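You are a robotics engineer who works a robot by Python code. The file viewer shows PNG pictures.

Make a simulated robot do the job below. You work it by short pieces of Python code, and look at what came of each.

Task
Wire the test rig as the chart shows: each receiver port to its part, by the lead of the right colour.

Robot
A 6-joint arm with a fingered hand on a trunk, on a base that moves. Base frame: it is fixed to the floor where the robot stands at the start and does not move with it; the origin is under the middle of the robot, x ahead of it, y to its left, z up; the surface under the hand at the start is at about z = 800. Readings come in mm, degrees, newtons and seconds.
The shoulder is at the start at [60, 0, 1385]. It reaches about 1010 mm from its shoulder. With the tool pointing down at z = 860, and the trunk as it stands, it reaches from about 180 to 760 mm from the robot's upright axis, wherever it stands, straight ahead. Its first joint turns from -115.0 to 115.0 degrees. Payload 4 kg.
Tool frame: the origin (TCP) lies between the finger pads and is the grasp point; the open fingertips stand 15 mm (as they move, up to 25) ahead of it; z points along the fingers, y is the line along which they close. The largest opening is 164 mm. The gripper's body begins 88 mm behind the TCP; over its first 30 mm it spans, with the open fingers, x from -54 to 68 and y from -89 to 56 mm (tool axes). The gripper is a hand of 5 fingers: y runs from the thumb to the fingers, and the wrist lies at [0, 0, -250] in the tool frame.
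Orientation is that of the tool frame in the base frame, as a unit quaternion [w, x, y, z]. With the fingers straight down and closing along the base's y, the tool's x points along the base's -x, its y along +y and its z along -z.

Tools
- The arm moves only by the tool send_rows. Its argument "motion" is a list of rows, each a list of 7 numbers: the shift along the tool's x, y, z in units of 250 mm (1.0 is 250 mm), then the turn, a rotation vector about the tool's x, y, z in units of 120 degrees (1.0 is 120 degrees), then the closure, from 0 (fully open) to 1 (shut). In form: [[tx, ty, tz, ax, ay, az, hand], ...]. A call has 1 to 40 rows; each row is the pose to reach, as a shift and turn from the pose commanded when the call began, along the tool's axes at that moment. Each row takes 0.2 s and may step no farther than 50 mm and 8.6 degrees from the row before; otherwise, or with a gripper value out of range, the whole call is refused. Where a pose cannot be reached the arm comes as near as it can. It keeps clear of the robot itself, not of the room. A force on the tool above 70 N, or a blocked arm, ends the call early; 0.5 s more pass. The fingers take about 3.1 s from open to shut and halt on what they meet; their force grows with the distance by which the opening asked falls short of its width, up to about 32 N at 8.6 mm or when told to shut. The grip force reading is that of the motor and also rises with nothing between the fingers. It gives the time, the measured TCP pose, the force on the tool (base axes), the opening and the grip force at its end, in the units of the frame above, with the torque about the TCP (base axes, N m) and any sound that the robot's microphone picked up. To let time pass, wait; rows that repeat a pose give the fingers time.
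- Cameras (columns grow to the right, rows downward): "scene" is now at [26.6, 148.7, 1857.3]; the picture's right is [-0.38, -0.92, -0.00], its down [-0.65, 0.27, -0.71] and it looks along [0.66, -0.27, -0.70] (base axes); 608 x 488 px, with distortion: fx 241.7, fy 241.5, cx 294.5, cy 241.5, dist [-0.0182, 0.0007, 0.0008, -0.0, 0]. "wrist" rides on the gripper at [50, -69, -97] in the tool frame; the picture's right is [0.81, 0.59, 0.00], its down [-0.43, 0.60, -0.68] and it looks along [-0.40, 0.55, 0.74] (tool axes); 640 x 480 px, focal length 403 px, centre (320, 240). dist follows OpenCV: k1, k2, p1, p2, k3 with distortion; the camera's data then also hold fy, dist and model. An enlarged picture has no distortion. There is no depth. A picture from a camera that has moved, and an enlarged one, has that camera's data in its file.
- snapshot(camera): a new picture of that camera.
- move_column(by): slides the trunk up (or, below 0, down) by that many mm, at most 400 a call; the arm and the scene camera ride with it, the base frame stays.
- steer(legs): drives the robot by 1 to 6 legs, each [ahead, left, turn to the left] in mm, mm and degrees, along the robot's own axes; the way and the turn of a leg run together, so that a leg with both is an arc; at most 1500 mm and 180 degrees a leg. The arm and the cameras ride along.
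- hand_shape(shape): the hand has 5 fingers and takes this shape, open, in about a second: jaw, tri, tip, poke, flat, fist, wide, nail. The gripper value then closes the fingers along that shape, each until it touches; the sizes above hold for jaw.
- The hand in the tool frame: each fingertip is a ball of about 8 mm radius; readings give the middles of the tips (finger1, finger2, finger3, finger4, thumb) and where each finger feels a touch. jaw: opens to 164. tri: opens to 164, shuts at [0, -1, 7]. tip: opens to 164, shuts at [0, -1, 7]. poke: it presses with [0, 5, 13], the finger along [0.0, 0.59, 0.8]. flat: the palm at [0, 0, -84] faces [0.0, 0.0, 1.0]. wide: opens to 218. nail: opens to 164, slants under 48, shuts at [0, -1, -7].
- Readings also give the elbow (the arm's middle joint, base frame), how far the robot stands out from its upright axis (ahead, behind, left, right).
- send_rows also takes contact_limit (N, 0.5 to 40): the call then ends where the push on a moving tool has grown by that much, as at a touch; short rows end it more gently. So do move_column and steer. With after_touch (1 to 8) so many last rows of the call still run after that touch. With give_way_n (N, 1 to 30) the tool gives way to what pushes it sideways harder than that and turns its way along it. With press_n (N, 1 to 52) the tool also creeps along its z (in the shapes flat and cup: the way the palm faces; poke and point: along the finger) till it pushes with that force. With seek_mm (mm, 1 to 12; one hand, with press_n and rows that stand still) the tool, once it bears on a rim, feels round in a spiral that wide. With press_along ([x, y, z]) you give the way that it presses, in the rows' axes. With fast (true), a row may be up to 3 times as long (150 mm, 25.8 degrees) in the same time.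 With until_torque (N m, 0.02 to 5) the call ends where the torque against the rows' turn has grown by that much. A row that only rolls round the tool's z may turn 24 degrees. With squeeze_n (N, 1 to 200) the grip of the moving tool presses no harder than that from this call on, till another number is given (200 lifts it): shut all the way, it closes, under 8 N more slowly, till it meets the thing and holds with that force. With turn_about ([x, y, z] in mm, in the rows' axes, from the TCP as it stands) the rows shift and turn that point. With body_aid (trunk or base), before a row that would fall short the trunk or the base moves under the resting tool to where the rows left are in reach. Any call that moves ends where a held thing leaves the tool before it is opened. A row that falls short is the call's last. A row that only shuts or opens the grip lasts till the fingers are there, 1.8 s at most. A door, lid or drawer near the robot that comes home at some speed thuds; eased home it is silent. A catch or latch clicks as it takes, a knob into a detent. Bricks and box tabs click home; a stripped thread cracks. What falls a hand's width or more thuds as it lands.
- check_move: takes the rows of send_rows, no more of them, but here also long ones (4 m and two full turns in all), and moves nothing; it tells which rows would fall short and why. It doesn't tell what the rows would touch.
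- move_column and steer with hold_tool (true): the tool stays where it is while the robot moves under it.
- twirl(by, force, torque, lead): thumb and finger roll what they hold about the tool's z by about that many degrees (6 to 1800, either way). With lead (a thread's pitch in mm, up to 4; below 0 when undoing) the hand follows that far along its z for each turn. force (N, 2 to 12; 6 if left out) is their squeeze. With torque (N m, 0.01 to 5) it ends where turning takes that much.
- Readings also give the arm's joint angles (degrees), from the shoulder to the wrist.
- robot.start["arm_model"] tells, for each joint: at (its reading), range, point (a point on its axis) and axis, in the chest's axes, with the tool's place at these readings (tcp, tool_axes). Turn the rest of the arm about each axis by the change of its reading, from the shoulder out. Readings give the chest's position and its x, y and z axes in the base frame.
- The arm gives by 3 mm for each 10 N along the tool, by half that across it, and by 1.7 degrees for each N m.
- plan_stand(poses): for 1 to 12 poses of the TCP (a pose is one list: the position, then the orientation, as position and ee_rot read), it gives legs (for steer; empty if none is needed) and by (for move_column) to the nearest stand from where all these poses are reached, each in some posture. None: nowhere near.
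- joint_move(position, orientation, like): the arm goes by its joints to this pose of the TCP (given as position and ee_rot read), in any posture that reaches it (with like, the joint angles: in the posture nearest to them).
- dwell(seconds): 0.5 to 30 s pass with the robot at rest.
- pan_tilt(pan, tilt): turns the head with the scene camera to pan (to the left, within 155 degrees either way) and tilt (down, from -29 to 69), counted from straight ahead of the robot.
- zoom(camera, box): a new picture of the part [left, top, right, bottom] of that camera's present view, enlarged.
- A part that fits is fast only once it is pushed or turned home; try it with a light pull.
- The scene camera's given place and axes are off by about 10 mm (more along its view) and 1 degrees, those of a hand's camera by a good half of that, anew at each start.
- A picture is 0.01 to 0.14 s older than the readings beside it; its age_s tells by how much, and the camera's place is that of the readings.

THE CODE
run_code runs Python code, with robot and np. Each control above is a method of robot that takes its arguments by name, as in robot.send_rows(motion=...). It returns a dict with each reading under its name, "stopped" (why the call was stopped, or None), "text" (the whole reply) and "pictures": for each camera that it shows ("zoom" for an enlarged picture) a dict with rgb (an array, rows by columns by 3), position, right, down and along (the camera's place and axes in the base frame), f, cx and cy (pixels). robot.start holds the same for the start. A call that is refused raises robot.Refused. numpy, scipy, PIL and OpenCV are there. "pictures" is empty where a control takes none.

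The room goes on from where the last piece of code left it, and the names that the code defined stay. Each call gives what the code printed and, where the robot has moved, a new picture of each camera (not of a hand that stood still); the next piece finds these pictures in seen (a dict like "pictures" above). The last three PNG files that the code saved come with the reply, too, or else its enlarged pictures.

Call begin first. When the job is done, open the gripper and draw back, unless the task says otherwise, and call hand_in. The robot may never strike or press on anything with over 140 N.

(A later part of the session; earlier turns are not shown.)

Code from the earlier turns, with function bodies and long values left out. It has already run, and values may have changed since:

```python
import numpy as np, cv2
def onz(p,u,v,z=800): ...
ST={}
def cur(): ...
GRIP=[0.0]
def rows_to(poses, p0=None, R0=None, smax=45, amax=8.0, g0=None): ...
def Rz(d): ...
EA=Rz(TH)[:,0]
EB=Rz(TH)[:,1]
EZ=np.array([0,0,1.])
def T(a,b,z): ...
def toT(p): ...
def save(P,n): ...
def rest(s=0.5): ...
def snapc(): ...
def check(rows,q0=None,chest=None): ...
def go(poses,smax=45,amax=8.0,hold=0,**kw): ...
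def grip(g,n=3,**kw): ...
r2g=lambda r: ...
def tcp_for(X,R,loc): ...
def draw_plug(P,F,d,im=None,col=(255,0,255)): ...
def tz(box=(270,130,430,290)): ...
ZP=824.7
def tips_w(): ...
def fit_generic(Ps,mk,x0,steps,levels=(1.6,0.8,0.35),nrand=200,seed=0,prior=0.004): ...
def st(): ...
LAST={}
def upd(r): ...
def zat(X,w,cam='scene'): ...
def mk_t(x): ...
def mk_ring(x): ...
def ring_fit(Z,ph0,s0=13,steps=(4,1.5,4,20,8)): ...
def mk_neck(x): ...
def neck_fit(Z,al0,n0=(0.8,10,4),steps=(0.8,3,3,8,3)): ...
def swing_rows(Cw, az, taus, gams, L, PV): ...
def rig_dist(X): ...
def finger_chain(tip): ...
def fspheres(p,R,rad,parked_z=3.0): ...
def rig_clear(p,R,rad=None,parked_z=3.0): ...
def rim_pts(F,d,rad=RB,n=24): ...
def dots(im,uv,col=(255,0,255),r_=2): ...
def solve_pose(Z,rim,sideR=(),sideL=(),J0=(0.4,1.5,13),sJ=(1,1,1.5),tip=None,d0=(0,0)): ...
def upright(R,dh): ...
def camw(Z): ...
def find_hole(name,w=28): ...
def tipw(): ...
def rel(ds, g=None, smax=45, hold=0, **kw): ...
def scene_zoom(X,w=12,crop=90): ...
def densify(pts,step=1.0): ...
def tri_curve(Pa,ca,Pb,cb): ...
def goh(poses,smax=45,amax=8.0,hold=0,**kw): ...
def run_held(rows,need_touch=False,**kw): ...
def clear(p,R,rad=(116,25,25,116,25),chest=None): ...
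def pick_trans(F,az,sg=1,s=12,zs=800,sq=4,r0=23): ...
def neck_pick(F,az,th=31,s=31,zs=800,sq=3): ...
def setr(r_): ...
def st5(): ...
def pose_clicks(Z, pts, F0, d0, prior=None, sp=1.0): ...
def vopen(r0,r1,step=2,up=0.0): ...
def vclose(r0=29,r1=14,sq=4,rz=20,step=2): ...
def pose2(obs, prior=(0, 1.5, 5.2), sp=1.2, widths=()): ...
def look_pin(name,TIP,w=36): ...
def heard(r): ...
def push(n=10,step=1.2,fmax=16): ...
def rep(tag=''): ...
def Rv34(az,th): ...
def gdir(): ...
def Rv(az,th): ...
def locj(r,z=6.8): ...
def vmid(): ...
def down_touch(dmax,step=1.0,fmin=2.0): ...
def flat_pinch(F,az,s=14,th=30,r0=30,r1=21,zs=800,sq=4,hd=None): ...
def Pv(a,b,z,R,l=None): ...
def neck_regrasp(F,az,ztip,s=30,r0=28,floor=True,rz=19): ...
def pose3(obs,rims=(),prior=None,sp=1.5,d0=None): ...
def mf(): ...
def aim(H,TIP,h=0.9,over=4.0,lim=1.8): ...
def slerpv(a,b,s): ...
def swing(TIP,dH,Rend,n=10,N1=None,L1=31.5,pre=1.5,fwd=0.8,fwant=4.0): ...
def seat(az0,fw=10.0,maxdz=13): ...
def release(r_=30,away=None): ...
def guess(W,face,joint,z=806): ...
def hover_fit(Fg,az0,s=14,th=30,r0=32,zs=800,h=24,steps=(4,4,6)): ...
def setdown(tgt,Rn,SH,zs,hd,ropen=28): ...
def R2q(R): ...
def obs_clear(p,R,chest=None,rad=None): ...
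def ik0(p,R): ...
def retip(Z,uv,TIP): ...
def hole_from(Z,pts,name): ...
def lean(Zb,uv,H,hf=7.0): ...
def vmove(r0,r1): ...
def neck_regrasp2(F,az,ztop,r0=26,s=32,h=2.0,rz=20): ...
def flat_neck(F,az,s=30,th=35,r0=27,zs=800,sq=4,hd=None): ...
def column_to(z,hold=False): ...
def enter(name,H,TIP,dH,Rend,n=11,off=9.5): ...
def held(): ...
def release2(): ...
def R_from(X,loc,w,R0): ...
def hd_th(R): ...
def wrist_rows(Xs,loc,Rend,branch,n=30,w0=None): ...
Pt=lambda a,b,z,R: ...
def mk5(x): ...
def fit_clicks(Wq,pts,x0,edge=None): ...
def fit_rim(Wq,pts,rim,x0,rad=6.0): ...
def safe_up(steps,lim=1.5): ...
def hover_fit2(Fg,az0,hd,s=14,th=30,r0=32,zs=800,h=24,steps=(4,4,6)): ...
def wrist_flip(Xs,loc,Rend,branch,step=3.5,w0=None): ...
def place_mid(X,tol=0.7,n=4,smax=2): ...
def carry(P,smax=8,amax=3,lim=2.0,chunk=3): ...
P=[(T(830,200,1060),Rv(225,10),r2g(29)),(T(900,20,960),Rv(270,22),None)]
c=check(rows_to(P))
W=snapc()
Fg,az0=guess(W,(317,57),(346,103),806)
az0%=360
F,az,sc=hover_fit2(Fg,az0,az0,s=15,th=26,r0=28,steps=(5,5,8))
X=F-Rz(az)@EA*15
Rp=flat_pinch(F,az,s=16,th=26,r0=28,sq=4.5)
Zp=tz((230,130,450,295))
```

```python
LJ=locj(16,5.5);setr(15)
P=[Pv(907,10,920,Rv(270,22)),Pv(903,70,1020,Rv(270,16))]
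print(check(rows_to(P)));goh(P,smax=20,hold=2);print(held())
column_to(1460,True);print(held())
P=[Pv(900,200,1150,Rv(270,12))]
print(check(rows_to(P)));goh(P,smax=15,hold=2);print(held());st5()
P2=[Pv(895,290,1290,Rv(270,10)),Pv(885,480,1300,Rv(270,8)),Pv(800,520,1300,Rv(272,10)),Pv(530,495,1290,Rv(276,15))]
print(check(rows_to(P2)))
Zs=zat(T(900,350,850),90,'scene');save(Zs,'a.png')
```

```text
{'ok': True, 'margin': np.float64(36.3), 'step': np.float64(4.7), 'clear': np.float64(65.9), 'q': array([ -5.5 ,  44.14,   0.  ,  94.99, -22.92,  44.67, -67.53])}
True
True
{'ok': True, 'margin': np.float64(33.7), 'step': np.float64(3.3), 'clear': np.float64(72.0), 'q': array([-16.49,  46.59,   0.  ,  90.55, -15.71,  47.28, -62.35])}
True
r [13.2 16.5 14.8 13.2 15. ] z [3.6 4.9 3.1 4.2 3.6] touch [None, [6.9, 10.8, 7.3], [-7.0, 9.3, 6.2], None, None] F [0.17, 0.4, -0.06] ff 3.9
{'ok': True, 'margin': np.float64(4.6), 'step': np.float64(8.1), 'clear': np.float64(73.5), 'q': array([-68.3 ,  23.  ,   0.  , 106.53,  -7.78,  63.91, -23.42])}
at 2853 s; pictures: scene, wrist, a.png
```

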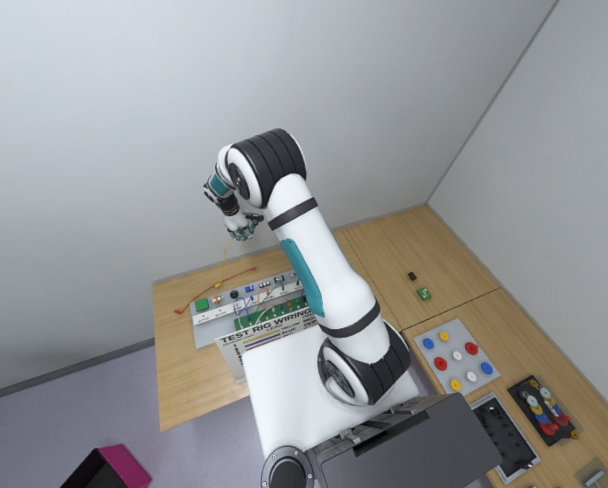

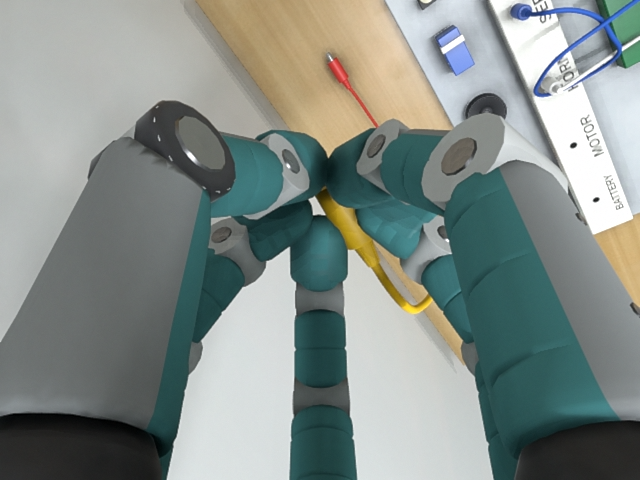

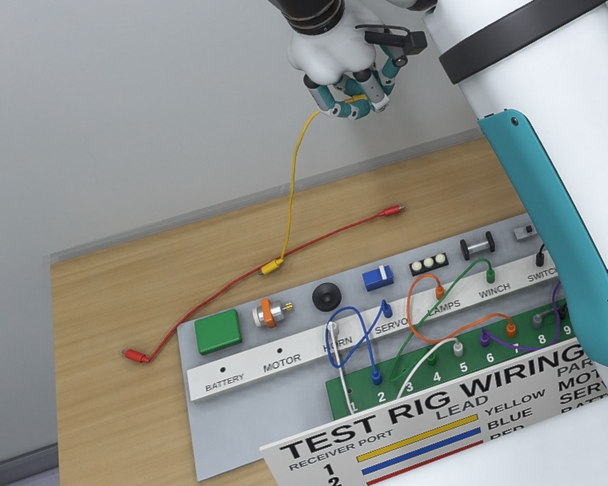

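```python
goh(P2[:1],smax=12,hold=2);print(held());st5()
goh(P2[1:],smax=18,hold=2);rest(2);print(held());st5()
```

```text
True
r [13.2 16.4 14.8 13.2 15. ] z [3.6 5.  3.1 4.2 3.6] touch [None, [6.4, 11.0, 6.9], [-5.8, 9.0, 7.0], None, [-0.1, -10.2, 9.8]] F [-0.36, 0.44, 0.47] ff 4.6
True
r [11.4 14.6 13.7 13.1 14. ] z [2.6 5.  4.3 2.7 4.8] touch [None, [7.4, 11.6, 11.8], [-5.9, 9.5, 10.4], None, [1.6, -9.7, 7.9]] F [0.13, -0.02, -0.22] ff 4.9
at 2869 s; pictures: scene, wrist
```

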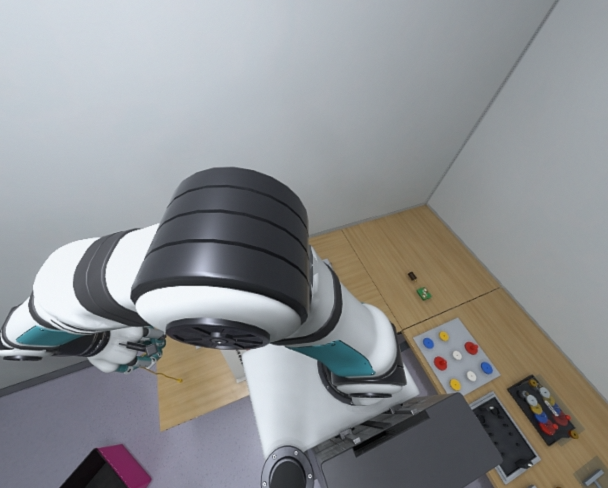

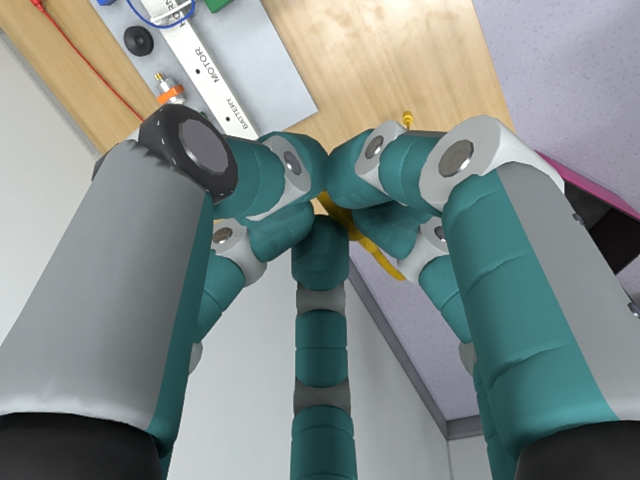

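```python
P=[Pv(530,490,1195,Rv(276,15)),Pv(545,492,1140,Rv(276,15)),Pv(620,500,1080,Rv(276,15))]
print(check(rows_to(P)));goh(P,smax=12,hold=2);print(held())
column_to(1300,True);print(held())
P=[Pv(700,508,980,Rv(276,15)),Pv(750,513,900,Rv(276,15))]
print(check(rows_to(P)));goh(P,smax=15,hold=2);print(held());column_to(1236,True);rest();st5()
Zp=tz((230,130,450,295));save(Zp,'a.png')
```

```text
{'ok': True, 'margin': np.float64(21.1), 'step': np.float64(4.1), 'clear': np.float64(77.7), 'q': array([-59.57,  51.64,   0.  ,  95.13, -12.28,  45.92, -26.87])}
True
True
{'ok': True, 'margin': np.float64(23.3), 'step': np.float64(5.9), 'clear': np.float64(76.5), 'q': array([-50.15,  64.58,   0.  ,  72.55, -13.18,  54.03, -37.02])}
True
r [11.4 14.6 13.7 13.1 14. ] z [2.6 5.  4.3 2.7 4.8] touch [None, [7.1, 10.5, 10.1], [-5.7, 9.2, 10.5], None, None] F [0.12, -0.23, -0.23] ff 4.8
at 2883 s; pictures: scene, wrist, a.png
```

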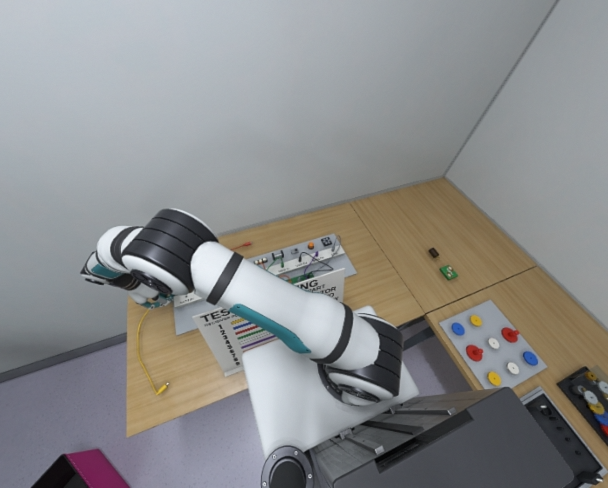

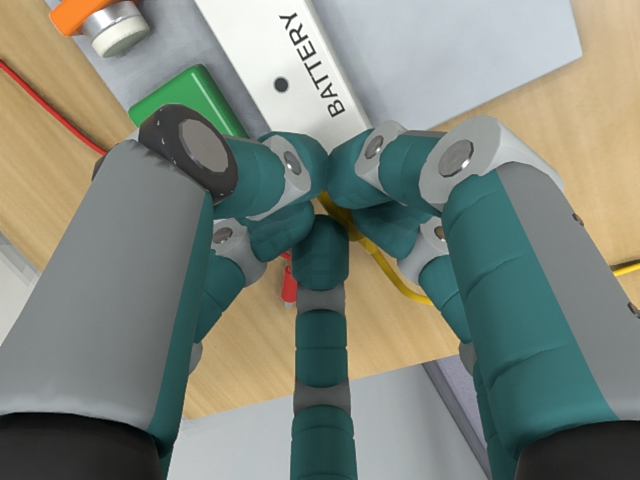

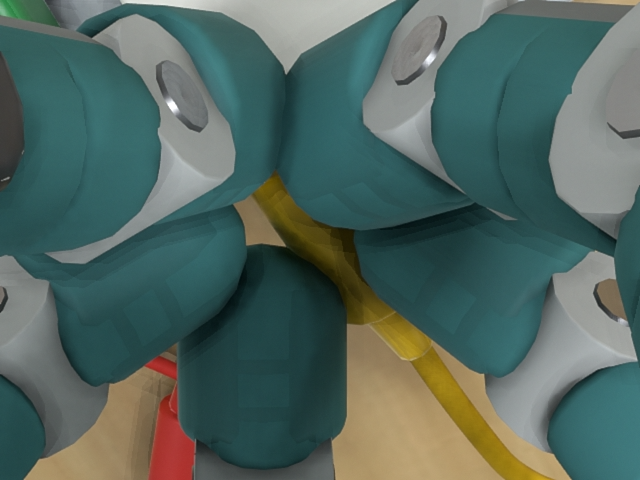

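```python
Fh,dh,res=pose_clicks(Zp,[(-24,(380,297)),(-34,(422,348))],[0,0,12],-gdir()*0.9+[0,0,.2],prior=[0.5,10.0,10.3],sp=0.7)
print(Fh,dh,res,'pitch',np.degrees(np.arcsin(dh[2])),'yaw',np.degrees(np.arctan2(dh[0],-dh[1])))
SH=Fh-24*dh;print(SH)
Rn=Rv(276,6);print(toT(Rn@dh))
tgt=T(765,513.5,ZP+6)
if abs(dh[2])<0.3:
    F,az,sc=setdown(tgt,Rn,SH,ZP,274,28)
```

```text
[ 0.44 -2.83 11.34] [-0.01 -1.    0.08] 0.019609859147007344 pitch 4.601869597679581 yaw -0.3853377701234217
[ 0.6  21.09  9.42]
[ 0.11 -0.99  0.02]
stop: stopped in row 2: the held thing left the tool; the commanded pose is 
down 7.0 [765.8  502.17 837.65]
r [11.4 14.6 14.6 13.1 14. ] z [2.6 5.  3.8 2.7 4.8] touch [None, [6.2, 9.8, 9.4], [-5.2, 8.9, 9.8], None, [1.4, -10.0, 7.0]] F [1.5, 0.1, 2.9] ff 4.3
None
r [27.6 27.5 27.7 28.1 28.1] z [6.9 6.7 7.6 6.5 7. ] touch None F [-0.21, -0.3, 0.27] ff 0.1
fit [765.5  487.54 830.7 ] 276.8 0.5 [765.9  504.94 834.53]
at 2893 s; pictures: scene, wrist, a.png
```

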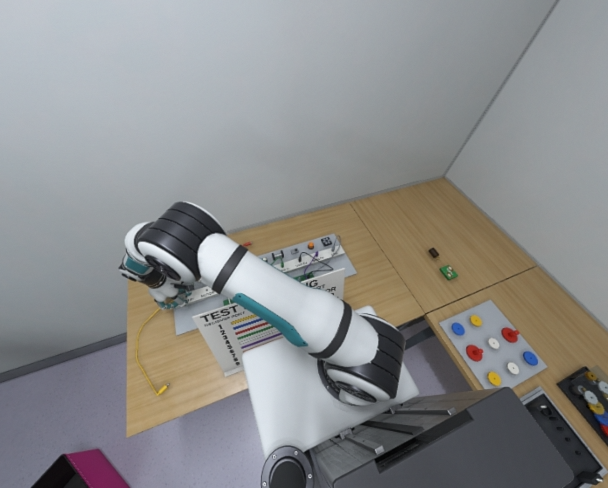

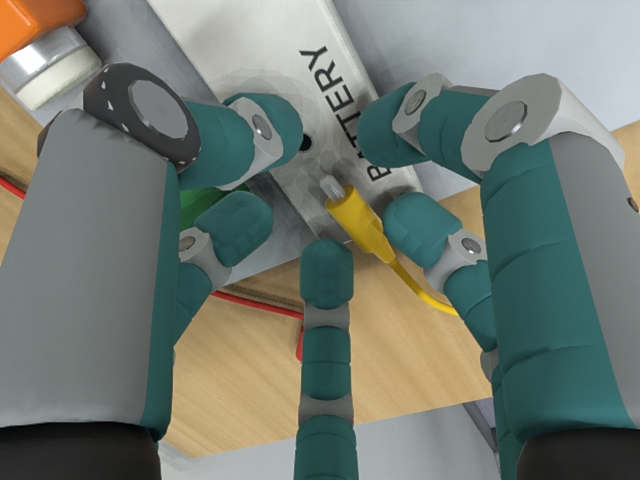

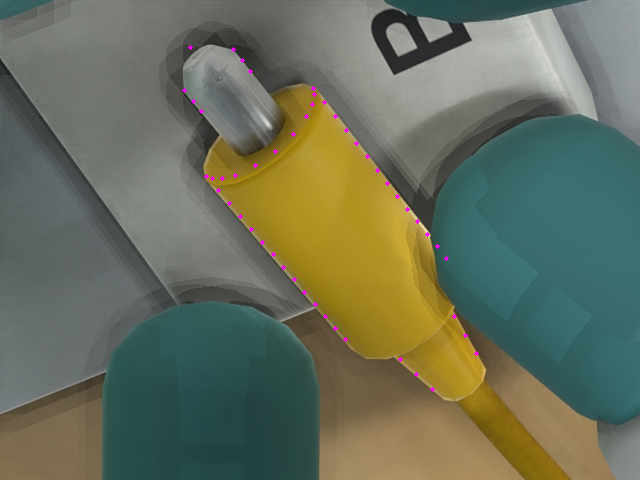

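```python
m=vmid();M=T(*m);setr(28)
Rn=Rv(275,27.5);N=F-Rz(az)@EA*33;N0=N.copy();N0[2]=m[2]+1.5
P=[(tcp_for(M+EZ*1.5,Rv(276,16),locj(28)),Rv(276,16),None),(tcp_for(M+EZ*1.5,Rn,locj(28)),Rn,None),(tcp_for(N0,Rn,locj(28)),Rn,None)]
print(check(rows_to(P)))
go(P,smax=5,amax=4,hold=2);rest();st5();print(tips_w())
Wq2=camw(tz((260,140,420,260)))
f0=toT(F)
x3,sc=fit_generic([Wq2],mk5,[f0[0],f0[1]+1,831.5,az,3],(2,3,2,5,8),nrand=300,prior=0.002);print(x3,sc)
F,d=mk5(x3);save(draw_plug(Wq2,F,d),'a.png');print([toT(F-d*s) for s in (-9.6,0,24,32.5)])
```

```text
{'ok': True, 'margin': np.float64(8.7), 'step': np.float64(7.7), 'clear': np.float64(119.5), 'q': array([-52.41,  72.47,   0.  ,  56.96, -19.11,  72.34, -33.18])}
r [27.6 27.5 27.7 28.1 28.1] z [6.9 6.7 7.6 6.5 7. ] touch None F [-0.05, 0.19, 0.29] ff 0.0
[[736.38 491.67 850.87]
 [744.56 519.55 837.02]
 [775.43 522.36 835.88]
 [789.62 496.94 850.89]
 [763.66 476.   860.04]]
[764.35 487.75 831.23 276.99   0.06] 0.6197988892605595
[array([765.52, 478.22, 831.24]), array([764.35, 487.75, 831.23]), array([761.43, 511.57, 831.2 ]), array([760.4 , 520.01, 831.19])]
at 2897 s; pictures: scene, wrist, a.png
```

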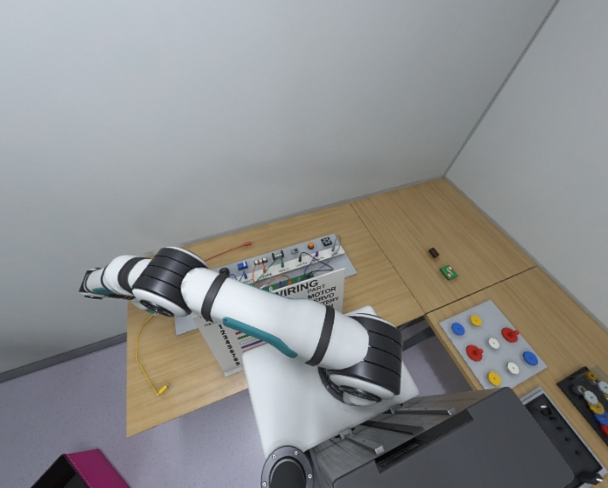

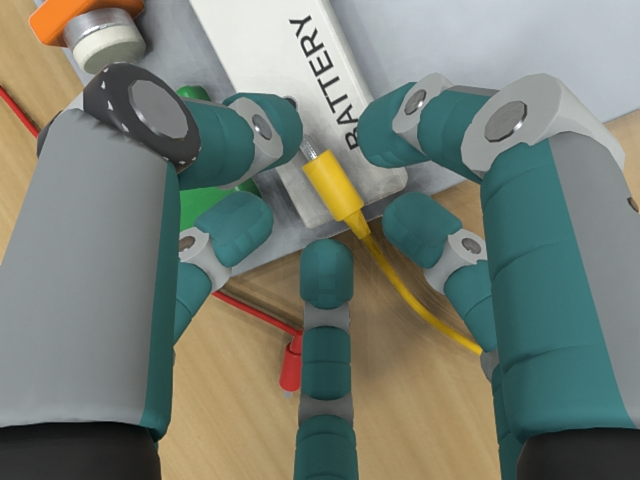

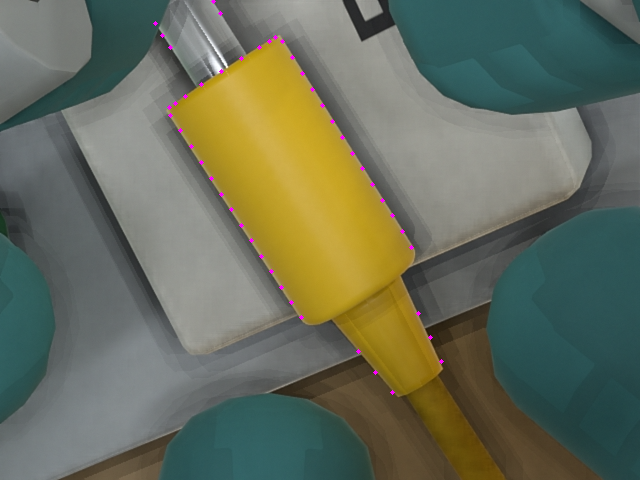

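```python
Rn=Rv(272,27.5);N=toT(F-d*33.8);print(N)
go([(tcp_for(T(N[0],N[1],835),Rn,locj(28)),Rn,None)],smax=3,amax=2,hold=2)
place_mid([N[0],N[1],833])
for i in range(8):
    if vmid()[2]<826.6: break
    rel([-EZ*1.5],hold=2);print(vmid(),LAST.get('touch'),toT(mf()).round(1))
    if np.linalg.norm(mf())>2: break
rest();print(tips_w());st5()
save(tz((200,110,440,290)),'a.png')
```

```text
[760.24 521.3  831.19]
mid [760.35 520.94 833.54] want [760.24 521.3  833.  ] None
[760.84 522.19 832.04] None [ 0.4 -0.  -0.2]
[759.79 522.44 830.64] None [ 0.2 -0.1 -0.3]
[760.49 522.28 829.34] None [ 0.1  0.1 -0.8]
[760.19 521.95 826.84] None [-0.3  0.   0.2]
[760.94 523.08 825.74] None [-0.3 -0.4  0.2]
[[735.97 495.02 840.32]
 [745.58 522.43 826.44]
 [776.55 523.62 825.25]
 [789.42 497.49 840.24]
 [762.41 477.95 849.45]]
r [27.6 27.5 27.7 28.1 28.1] z [6.9 6.7 7.6 6.5 7. ] touch None F [0.05, -0.13, 0.25] ff 0.1
at 2904 s; pictures: scene, wrist, a.png
```

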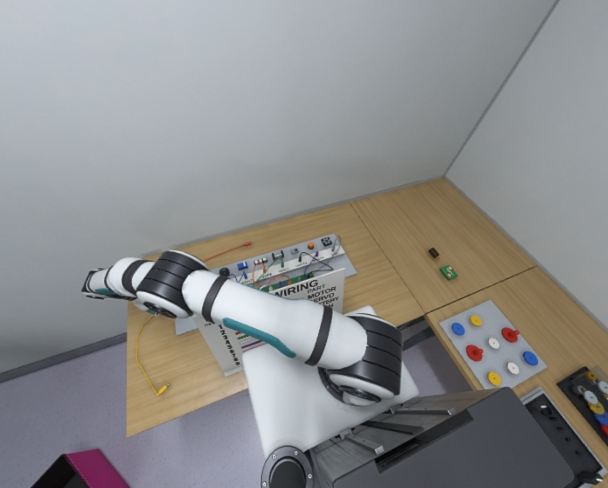

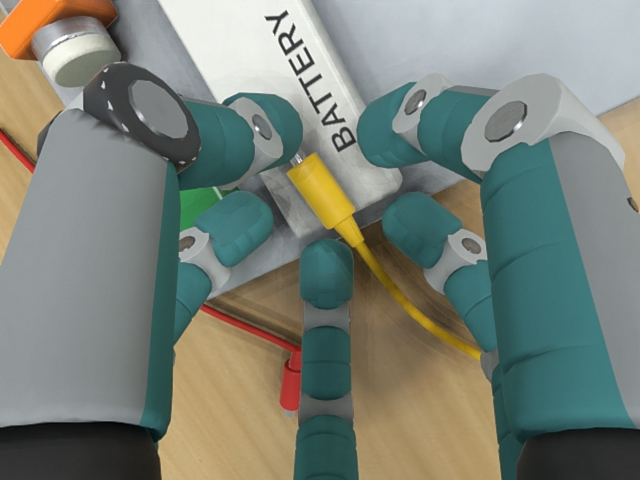

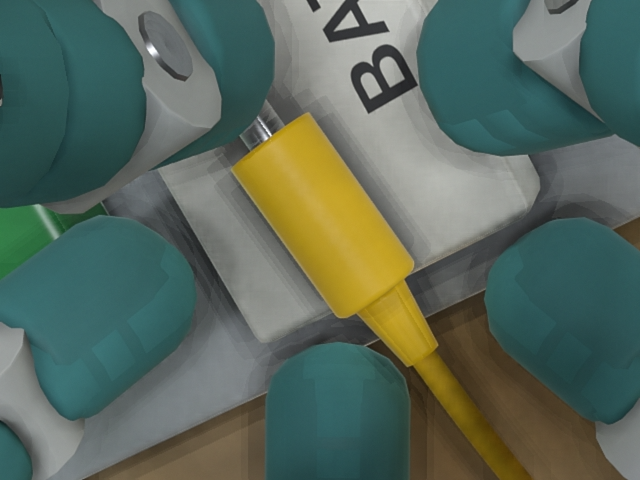

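```python
for i in range(3):
    rel([-EB*1.0],hold=2);print(vmid(),LAST.get('touch'),toT(mf()).round(1))
    if LAST.get('touch') or vmid()[1]<520.6: break
vclose(28,14,4,19)
save(tz((230,130,450,295)),'a.png')
if held():
    rel([EZ*4,EZ*12,EZ*28],smax=6,hold=2);st5()
    grip(1.0,n=5,squeeze_n=6.5);st5()
    save(tz((230,90,450,255)),'b.png')
```

```text
[761.07 521.32 826.24] None [-0.4 -0.3  0.3]
[761.71 521.02 825.64] None [0.1 0.2 0.4]
[759.74 518.94 824.81] [None, [18.9, 19.4, 14.0], None, None, None] [-0.7  0.8  0.1]
None
r [10.  15.8 18.8 15.  15.2] z [6.4 8.1 7.7 7.  8.9] touch [[4.7, -0.4, 8.6], [6.3, 9.6, 10.3], [-3.7, 13.3, 6.7], [-9.4, -3.1, 11.7], [-2.4, -12.8, 14.0]] F [-1.4, -2.2, 8.2] ff 0.7
r [ 7.7 14.2 17.2 13.1 14.5] z [5.9 7.2 6.9 5.8 7.7] touch [None, [4.3, 9.5, 8.5], [-5.0, 11.8, 9.5], [-9.4, -4.2, 13.1], [-1.1, -13.0, 15.2]] F [0.06, 0.18, -0.38] ff 2.7
r [ 6.4 11.5 14.7  9.2  9.8] z [4.8 6.8 5.3 4.2 6.9] touch [None, None, [-4.6, 9.6, 7.6], None, None] F [0.1, -0.21, -0.42] ff 4.6
at 2912 s; pictures: scene, wrist, a.png, b.png
```

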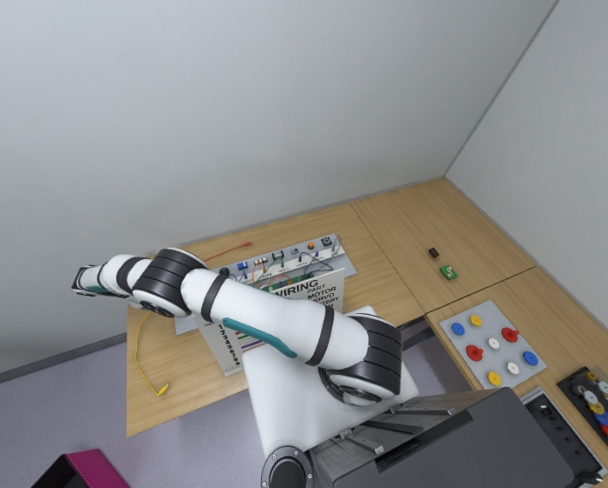

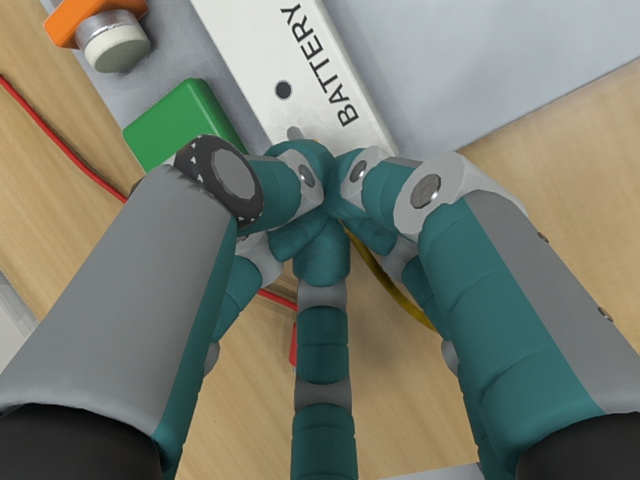

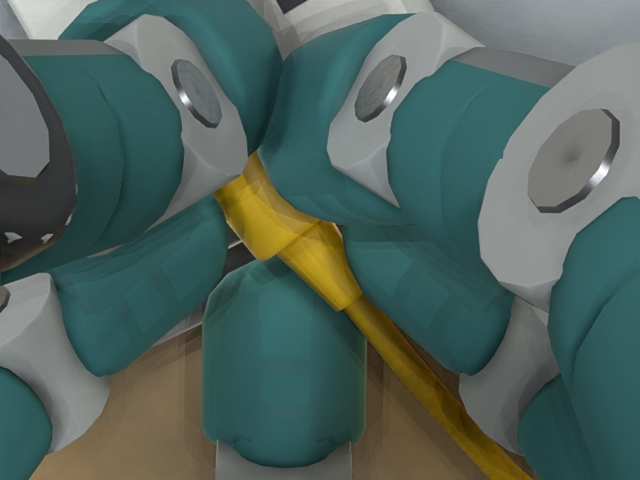

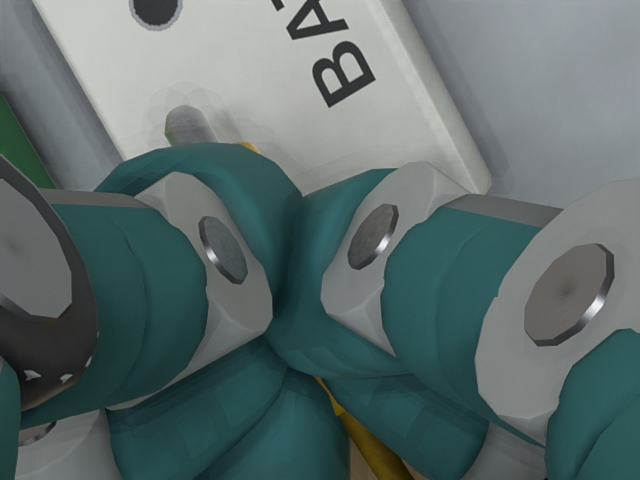

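```python
SH=np.array([0,7.5,10.5]);Rn=Rv(272,28);tgt=T(763,515,ZP+6)
goh([(tcp_for(tgt+EZ*20,Rn,SH),Rn,None)],smax=5,hold=3);rest()
p,R=cur();t=tgt-(p+R@SH);rel([t*[1,1,0]],hold=2);rest()
for i in range(28):
    rel([-EZ*1.0],hold=1);p,R=cur();f=mf()
    if f[2]>1.3: break
print(i,toT(p+R@SH),toT(f));st5()
Zq=tz((230,90,450,255));save(Zq,'a.png')
```

```text
18 [761.39 516.67 832.91] [0.21 0.29 2.7 ]
r [ 5.5 11.  12.8  7.   9.8] z [4.8 6.  6.  4.7 6.9] touch [None, None, [-4.4, 8.0, 11.8], None, None] F [0.3, 0.2, 2.7] ff 6.4
at 2926 s; pictures: scene, wrist, a.png
```

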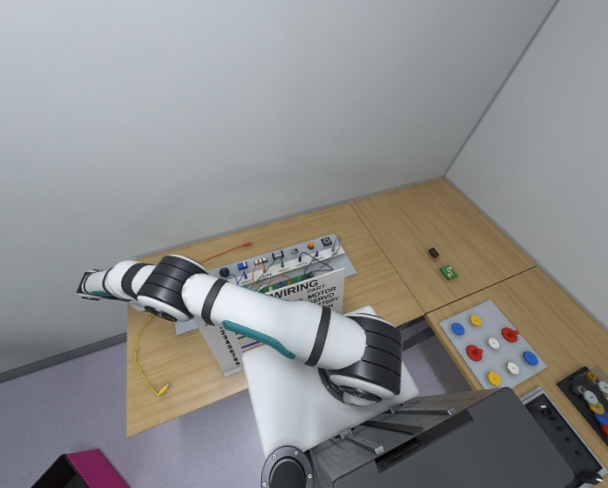

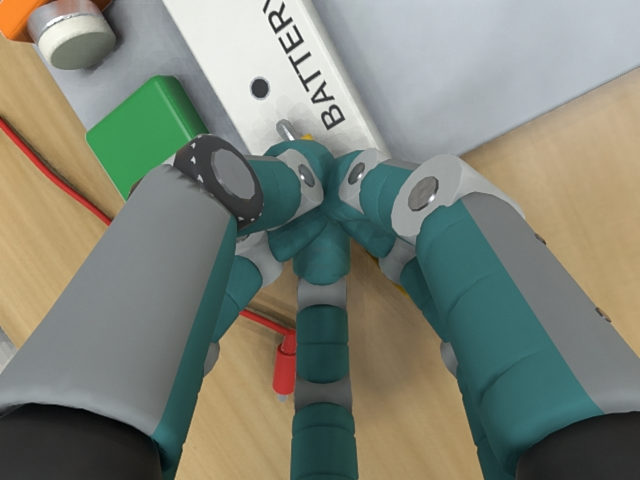

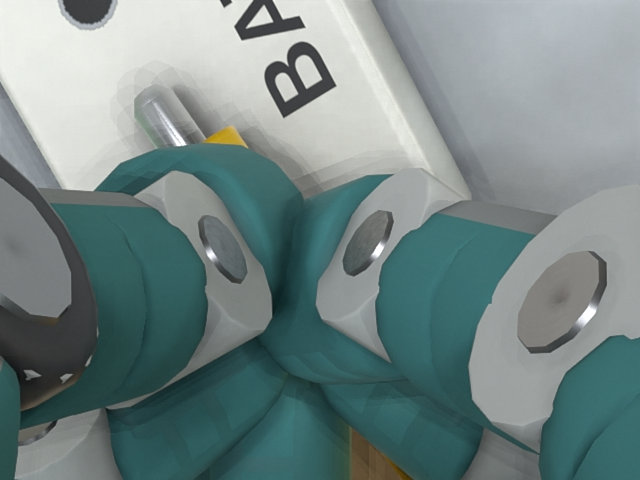

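```python
Wq=camw(Zq);tp=toT(onz(Wq,157,107,830));print(tp,'shoulder b ~',tp[1]+30.9)
grip(1.0,n=2,squeeze_n=4)
vopen(14,28,up=1.0);rest()
Wq2=camw(tz((250,120,430,255)))
x3,sc=fit_generic([Wq2],mk5,[tp[0]-0.5,tp[1]+7,832,274,4],(4,4,3,10,10),nrand=500,prior=0.002);print(x3,sc)
F,d=mk5(x3);save(draw_plug(Wq2,F,d),'a.png');print([toT(F-d*s) for s in (-9.6,0,24,32.5)]);print(vmid())
```

```text
[765.66 483.82 830.  ] shoulder b ~ 514.7152216213723
None
r [28.3 27.3 26.9 27.1 27.9] z [6.3 7.1 6.7 7.7 6.3] touch None F [-0.32, 0.04, -0.05] ff 0.0
[763.9  487.8  831.31 276.73  -1.82] 0.629230471349546
[array([765.02, 478.28, 831.01]), array([763.9 , 487.8 , 831.31]), array([761.09, 511.63, 832.07]), array([760.09, 520.06, 832.34])]
[760.56 520.32 833.42]
at 2929 s; pictures: scene, wrist, a.png
```

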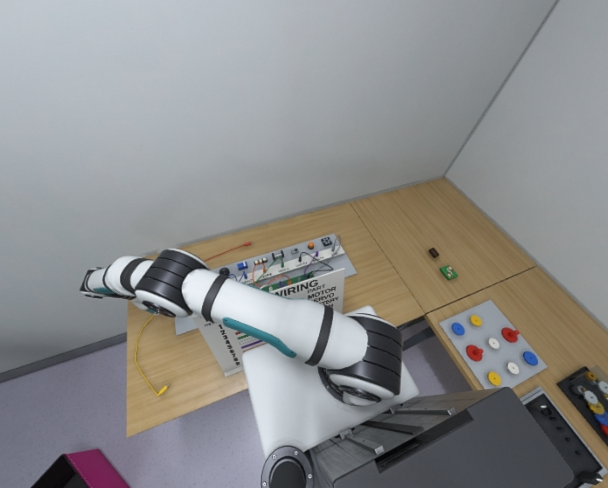

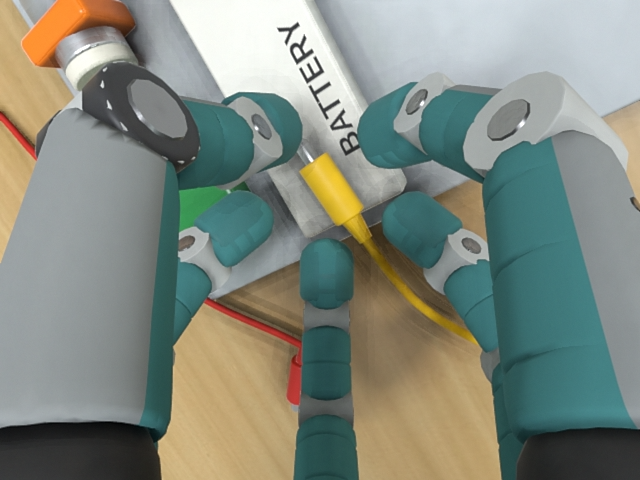

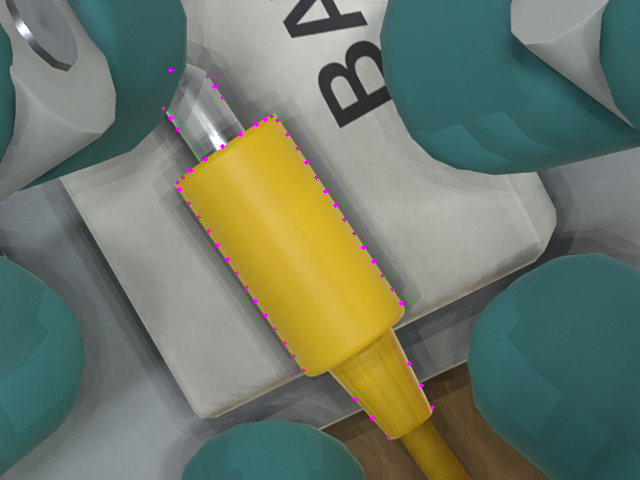

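```python
def vstage(r0,r1,rz=19,step=1.5,sq=4):
    rs=list(np.arange(r0-step,r1,-step))+[r1];p,R=cur();rows=[]
    for r_ in rs:
        w=R@(locj(r0)-locj(r_));w[2]=(R@(locj(max(r0,rz))-locj(max(r_,rz))))[2]
        rows.append([*map(float,R.T@w/250),0,0,0,r2g(r_)])
    r=upd(robot.send_rows(motion=rows+[rows[-1]]*3,squeeze_n=sq));GRIP[0]=r2g(r1);setr(r1);print(r['stopped'],vmid());st5()
Rn=Rv(275,28);N=toT(F-d*33.8);print(N);setr(28)
go([(tcp_for(T(N[0],N[1]+0.5,834),Rn,locj(28)),Rn,None)],smax=3,amax=2,hold=2)
place_mid([N[0],N[1]+0.5,833])
for i in range(8):
    if vmid()[2]<827.2: break
    rel([-EZ*1.5],hold=2)
    if np.linalg.norm(mf())>2: break
place_mid([N[0],N[1],826.5],tol=0.8,n=2);st5()
vstage(28,19)
save(tz((230,130,450,295)),'a.png')
```

```text
[759.94 521.35 832.39]
mid [760.46 522.36 832.78] want [759.94 521.85 833.  ] None
mid [761.81 521.05 826.68] want [759.94 521.35 826.5 ] [None, [19.7, 18.0, 15.7], None, None, None]
r [28.3 27.3 28.  27.2 27.9] z [6.3 7.1 6.9 6.4 6.3] touch [None, [19.7, 18.0, 15.7], None, None, None] F [0.0, 0.4, 0.5] ff 0.0
None [761.54 522.02 827.88]
r [18.3 19.2 18.9 19.  19.6] z [7.  5.1 6.  6.2 6.5] touch [None, None, None, None, [0.1, -15.9, 13.5]] F [0.22, 0.2, 0.58] ff 0.0
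at 2938 s; pictures: scene, wrist, a.png
```

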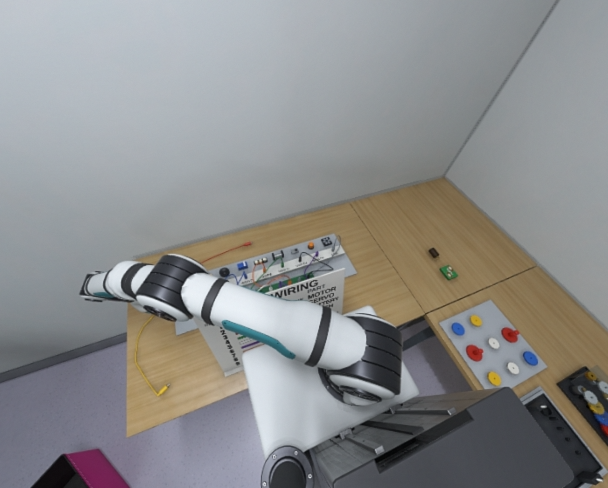

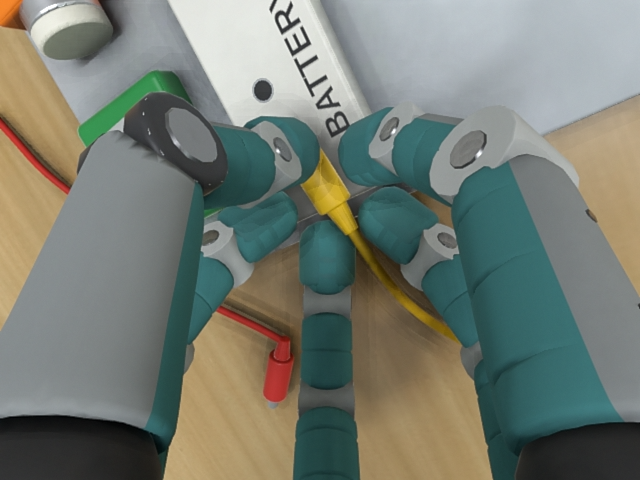

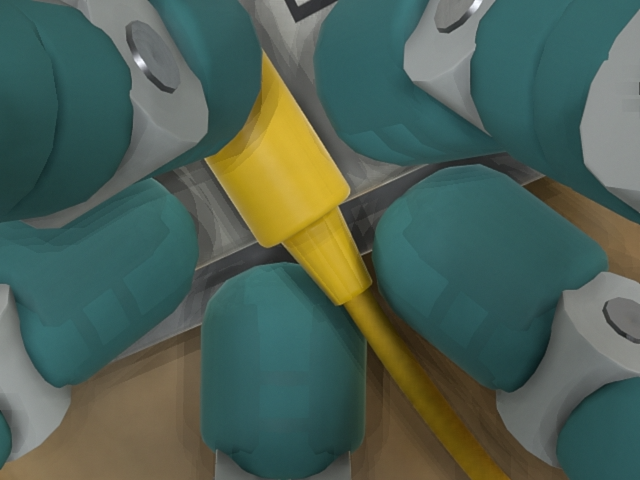

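```python
vstage(19,14,step=1.0)
save(tz((230,130,450,295)),'a.png')
```

```text
None [761.31 522.64 830.45]
r [11.5 15.7 15.  12.4 17.3] z [3.7 4.6 4.5 4.2 5.4] touch [[6.7, 0.1, 6.9], [4.0, 9.6, 5.1], [-4.0, 9.8, 5.9], None, [1.1, -16.1, 12.8]] F [-0.27, -0.4, 0.95] ff 4.1
at 2940 s; pictures: scene, wrist, a.png
```

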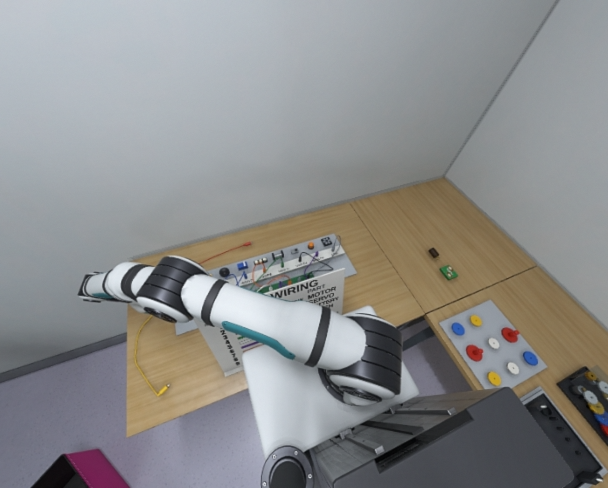

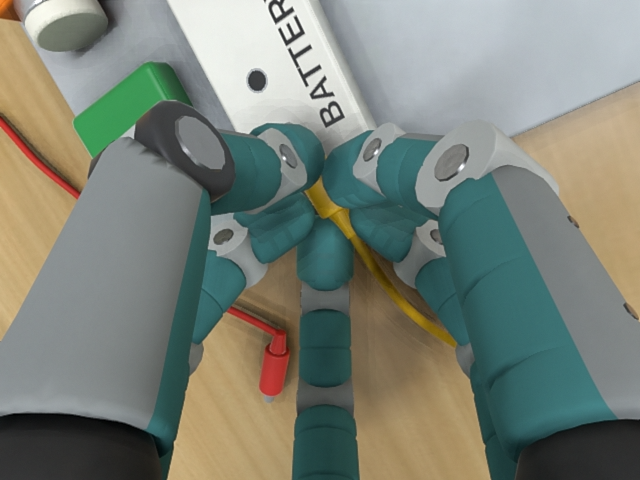

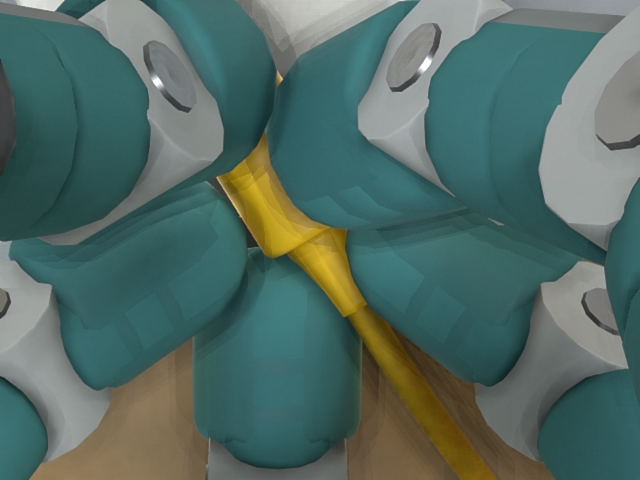

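```python
rel([EZ*3,EZ*8],smax=3,hold=2);st5()
grip(1.0,n=4,squeeze_n=4);st5()
rel([EZ*8,EZ*22],smax=6,hold=2)
grip(1.0,n=5,squeeze_n=6.5);st5()
save(tz((230,90,450,255)),'b.png')
```

```text
r [11.5 15.7 15.  12.4 17.3] z [3.7 4.6 4.5 4.2 5.4] touch [[5.9, 0.8, 6.7], [4.2, 10.5, 4.2], [-3.7, 10.0, 5.5], None, [2.1, -15.8, 14.5]] F [-0.58, 0.34, -0.11] ff 4.2
r [11.5 15.7 15.  12.4 17.3] z [3.7 4.6 4.5 4.2 5.4] touch [[6.2, 0.0, 7.5], [4.8, 10.1, 4.8], [-4.3, 10.2, 4.6], None, [1.0, -15.9, 14.9]] F [-0.1, 0.14, -0.14] ff 3.3
r [ 9.  14.6 15.  11.1 15.3] z [4.2 4.9 4.5 3.1 6. ] touch [[5.1, 0.0, 6.6], [3.7, 9.2, 4.9], [-3.9, 8.6, 5.5], [-6.1, 0.2, 5.8], [0.0, -16.1, 15.1]] F [-0.04, -0.09, -0.12] ff 6.6
at 2945 s; pictures: scene, wrist, b.png
```

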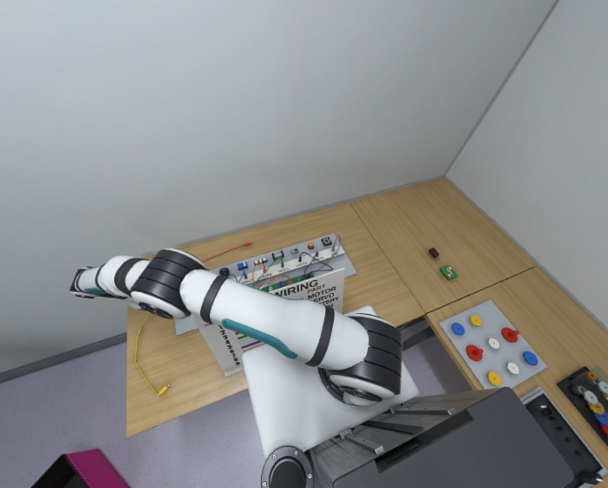

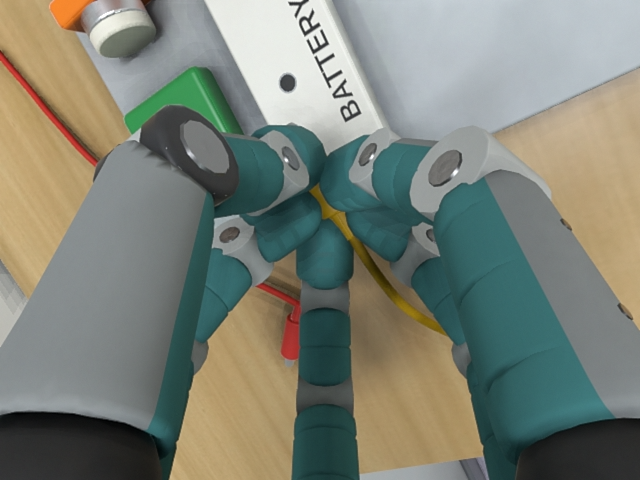

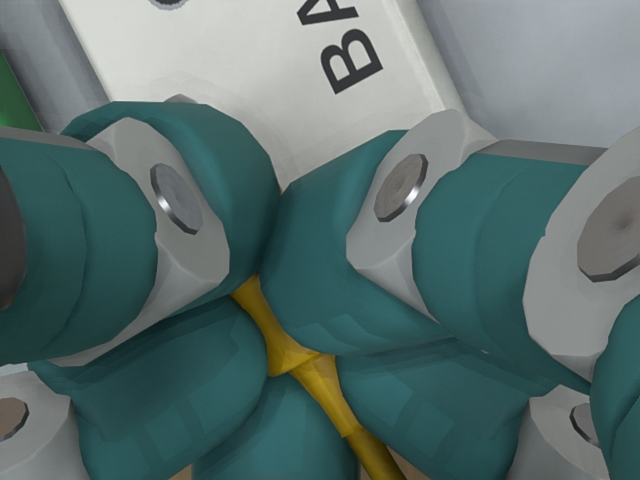

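```python
TIP=np.array([0,-20.5,25.0]);Rn=Rv(272,8);tp=T(765,524,817);setr(14)
P=[(tcp_for(tp+EZ*28,Rn,TIP),Rn,None),(tcp_for(tp,Rn,TIP),Rn,None)];print(check(rows_to(P)),rig_clear(P[-1][0]-EB*10,Rn))
goh(P,smax=5,amax=2.5,hold=2);rest()
for i in range(18):
    rel([-EB*1.0],hold=1);f=toT(mf())
    if f[1]>1.8: break
p,R=cur();print(i,f,toT(p+R@TIP));st5()
```

```text
{'ok': True, 'margin': np.float64(12.6), 'step': np.float64(7.2), 'clear': np.float64(131.8), 'q': array([-49.79,  67.35,   0.  ,  65.47,  -6.64,  53.12, -37.92])} [14.71 22.89 22.89 15.58  7.44]
11 [-0.21  2.27 -0.7 ] [767.27 513.84 817.58]
r [ 9.  14.6 15.  11.1 15.3] z [4.2 4.9 4.5 3.1 6. ] touch [[5.5, -0.9, 5.8], [4.1, 8.8, 4.2], [-5.5, 8.8, 5.9], [-6.6, 1.5, 5.8], [-0.7, -15.6, 14.9]] F [0.6, 2.2, -0.7] ff 6.7
at 2956 s; pictures: scene, wrist
```

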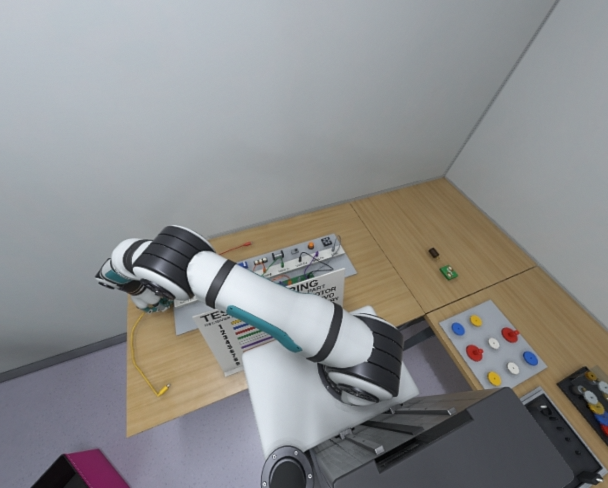

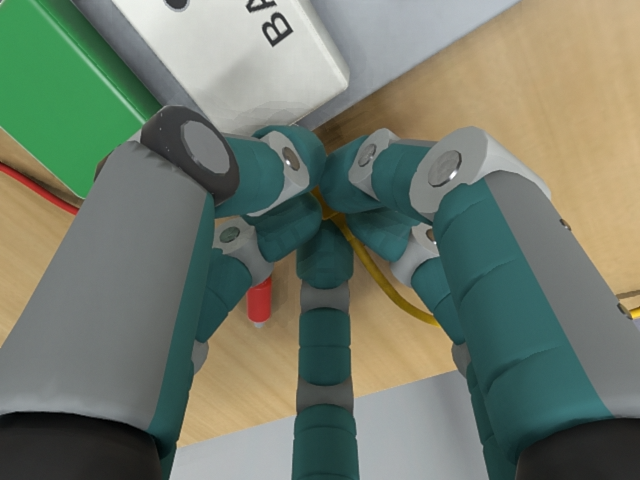

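```python
for i in range(6):
    rel([-EB*0.9+EZ*0.9],hold=2);f=toT(mf());t_=np.array(ST['fingertips']);r5=np.hypot(t_[:,0],t_[:,1]).round(1);print(f.round(1),r5)
    if r5[4]<13 or f[1]>5: break
rel([EB*6,EB*8+EZ*15,EB*5+EZ*40],smax=6,hold=2);rest();st5()
Za=tz((255,85,355,160)); Zb=tz((280,175,380,250));save(Za,'a.png');save(Zb,'b.png')
```

```text
stop: stopped in row 3: the held thing left the tool; the commanded pose is 
[-0.4  0.4 -0. ] [ 7.8 12.1 12.7  8.1 12.2]
r [ 7.8 12.1 12.7  8.1 12.2] z [3.7 3.7 4.9 3.1 4.4] touch [None, [2.7, 8.7, 4.7], [-3.9, 6.0, 6.0], None, None] F [-0.24, -0.03, -0.18] ff 7.1
at 2960 s; pictures: scene, wrist, a.png, b.png
```

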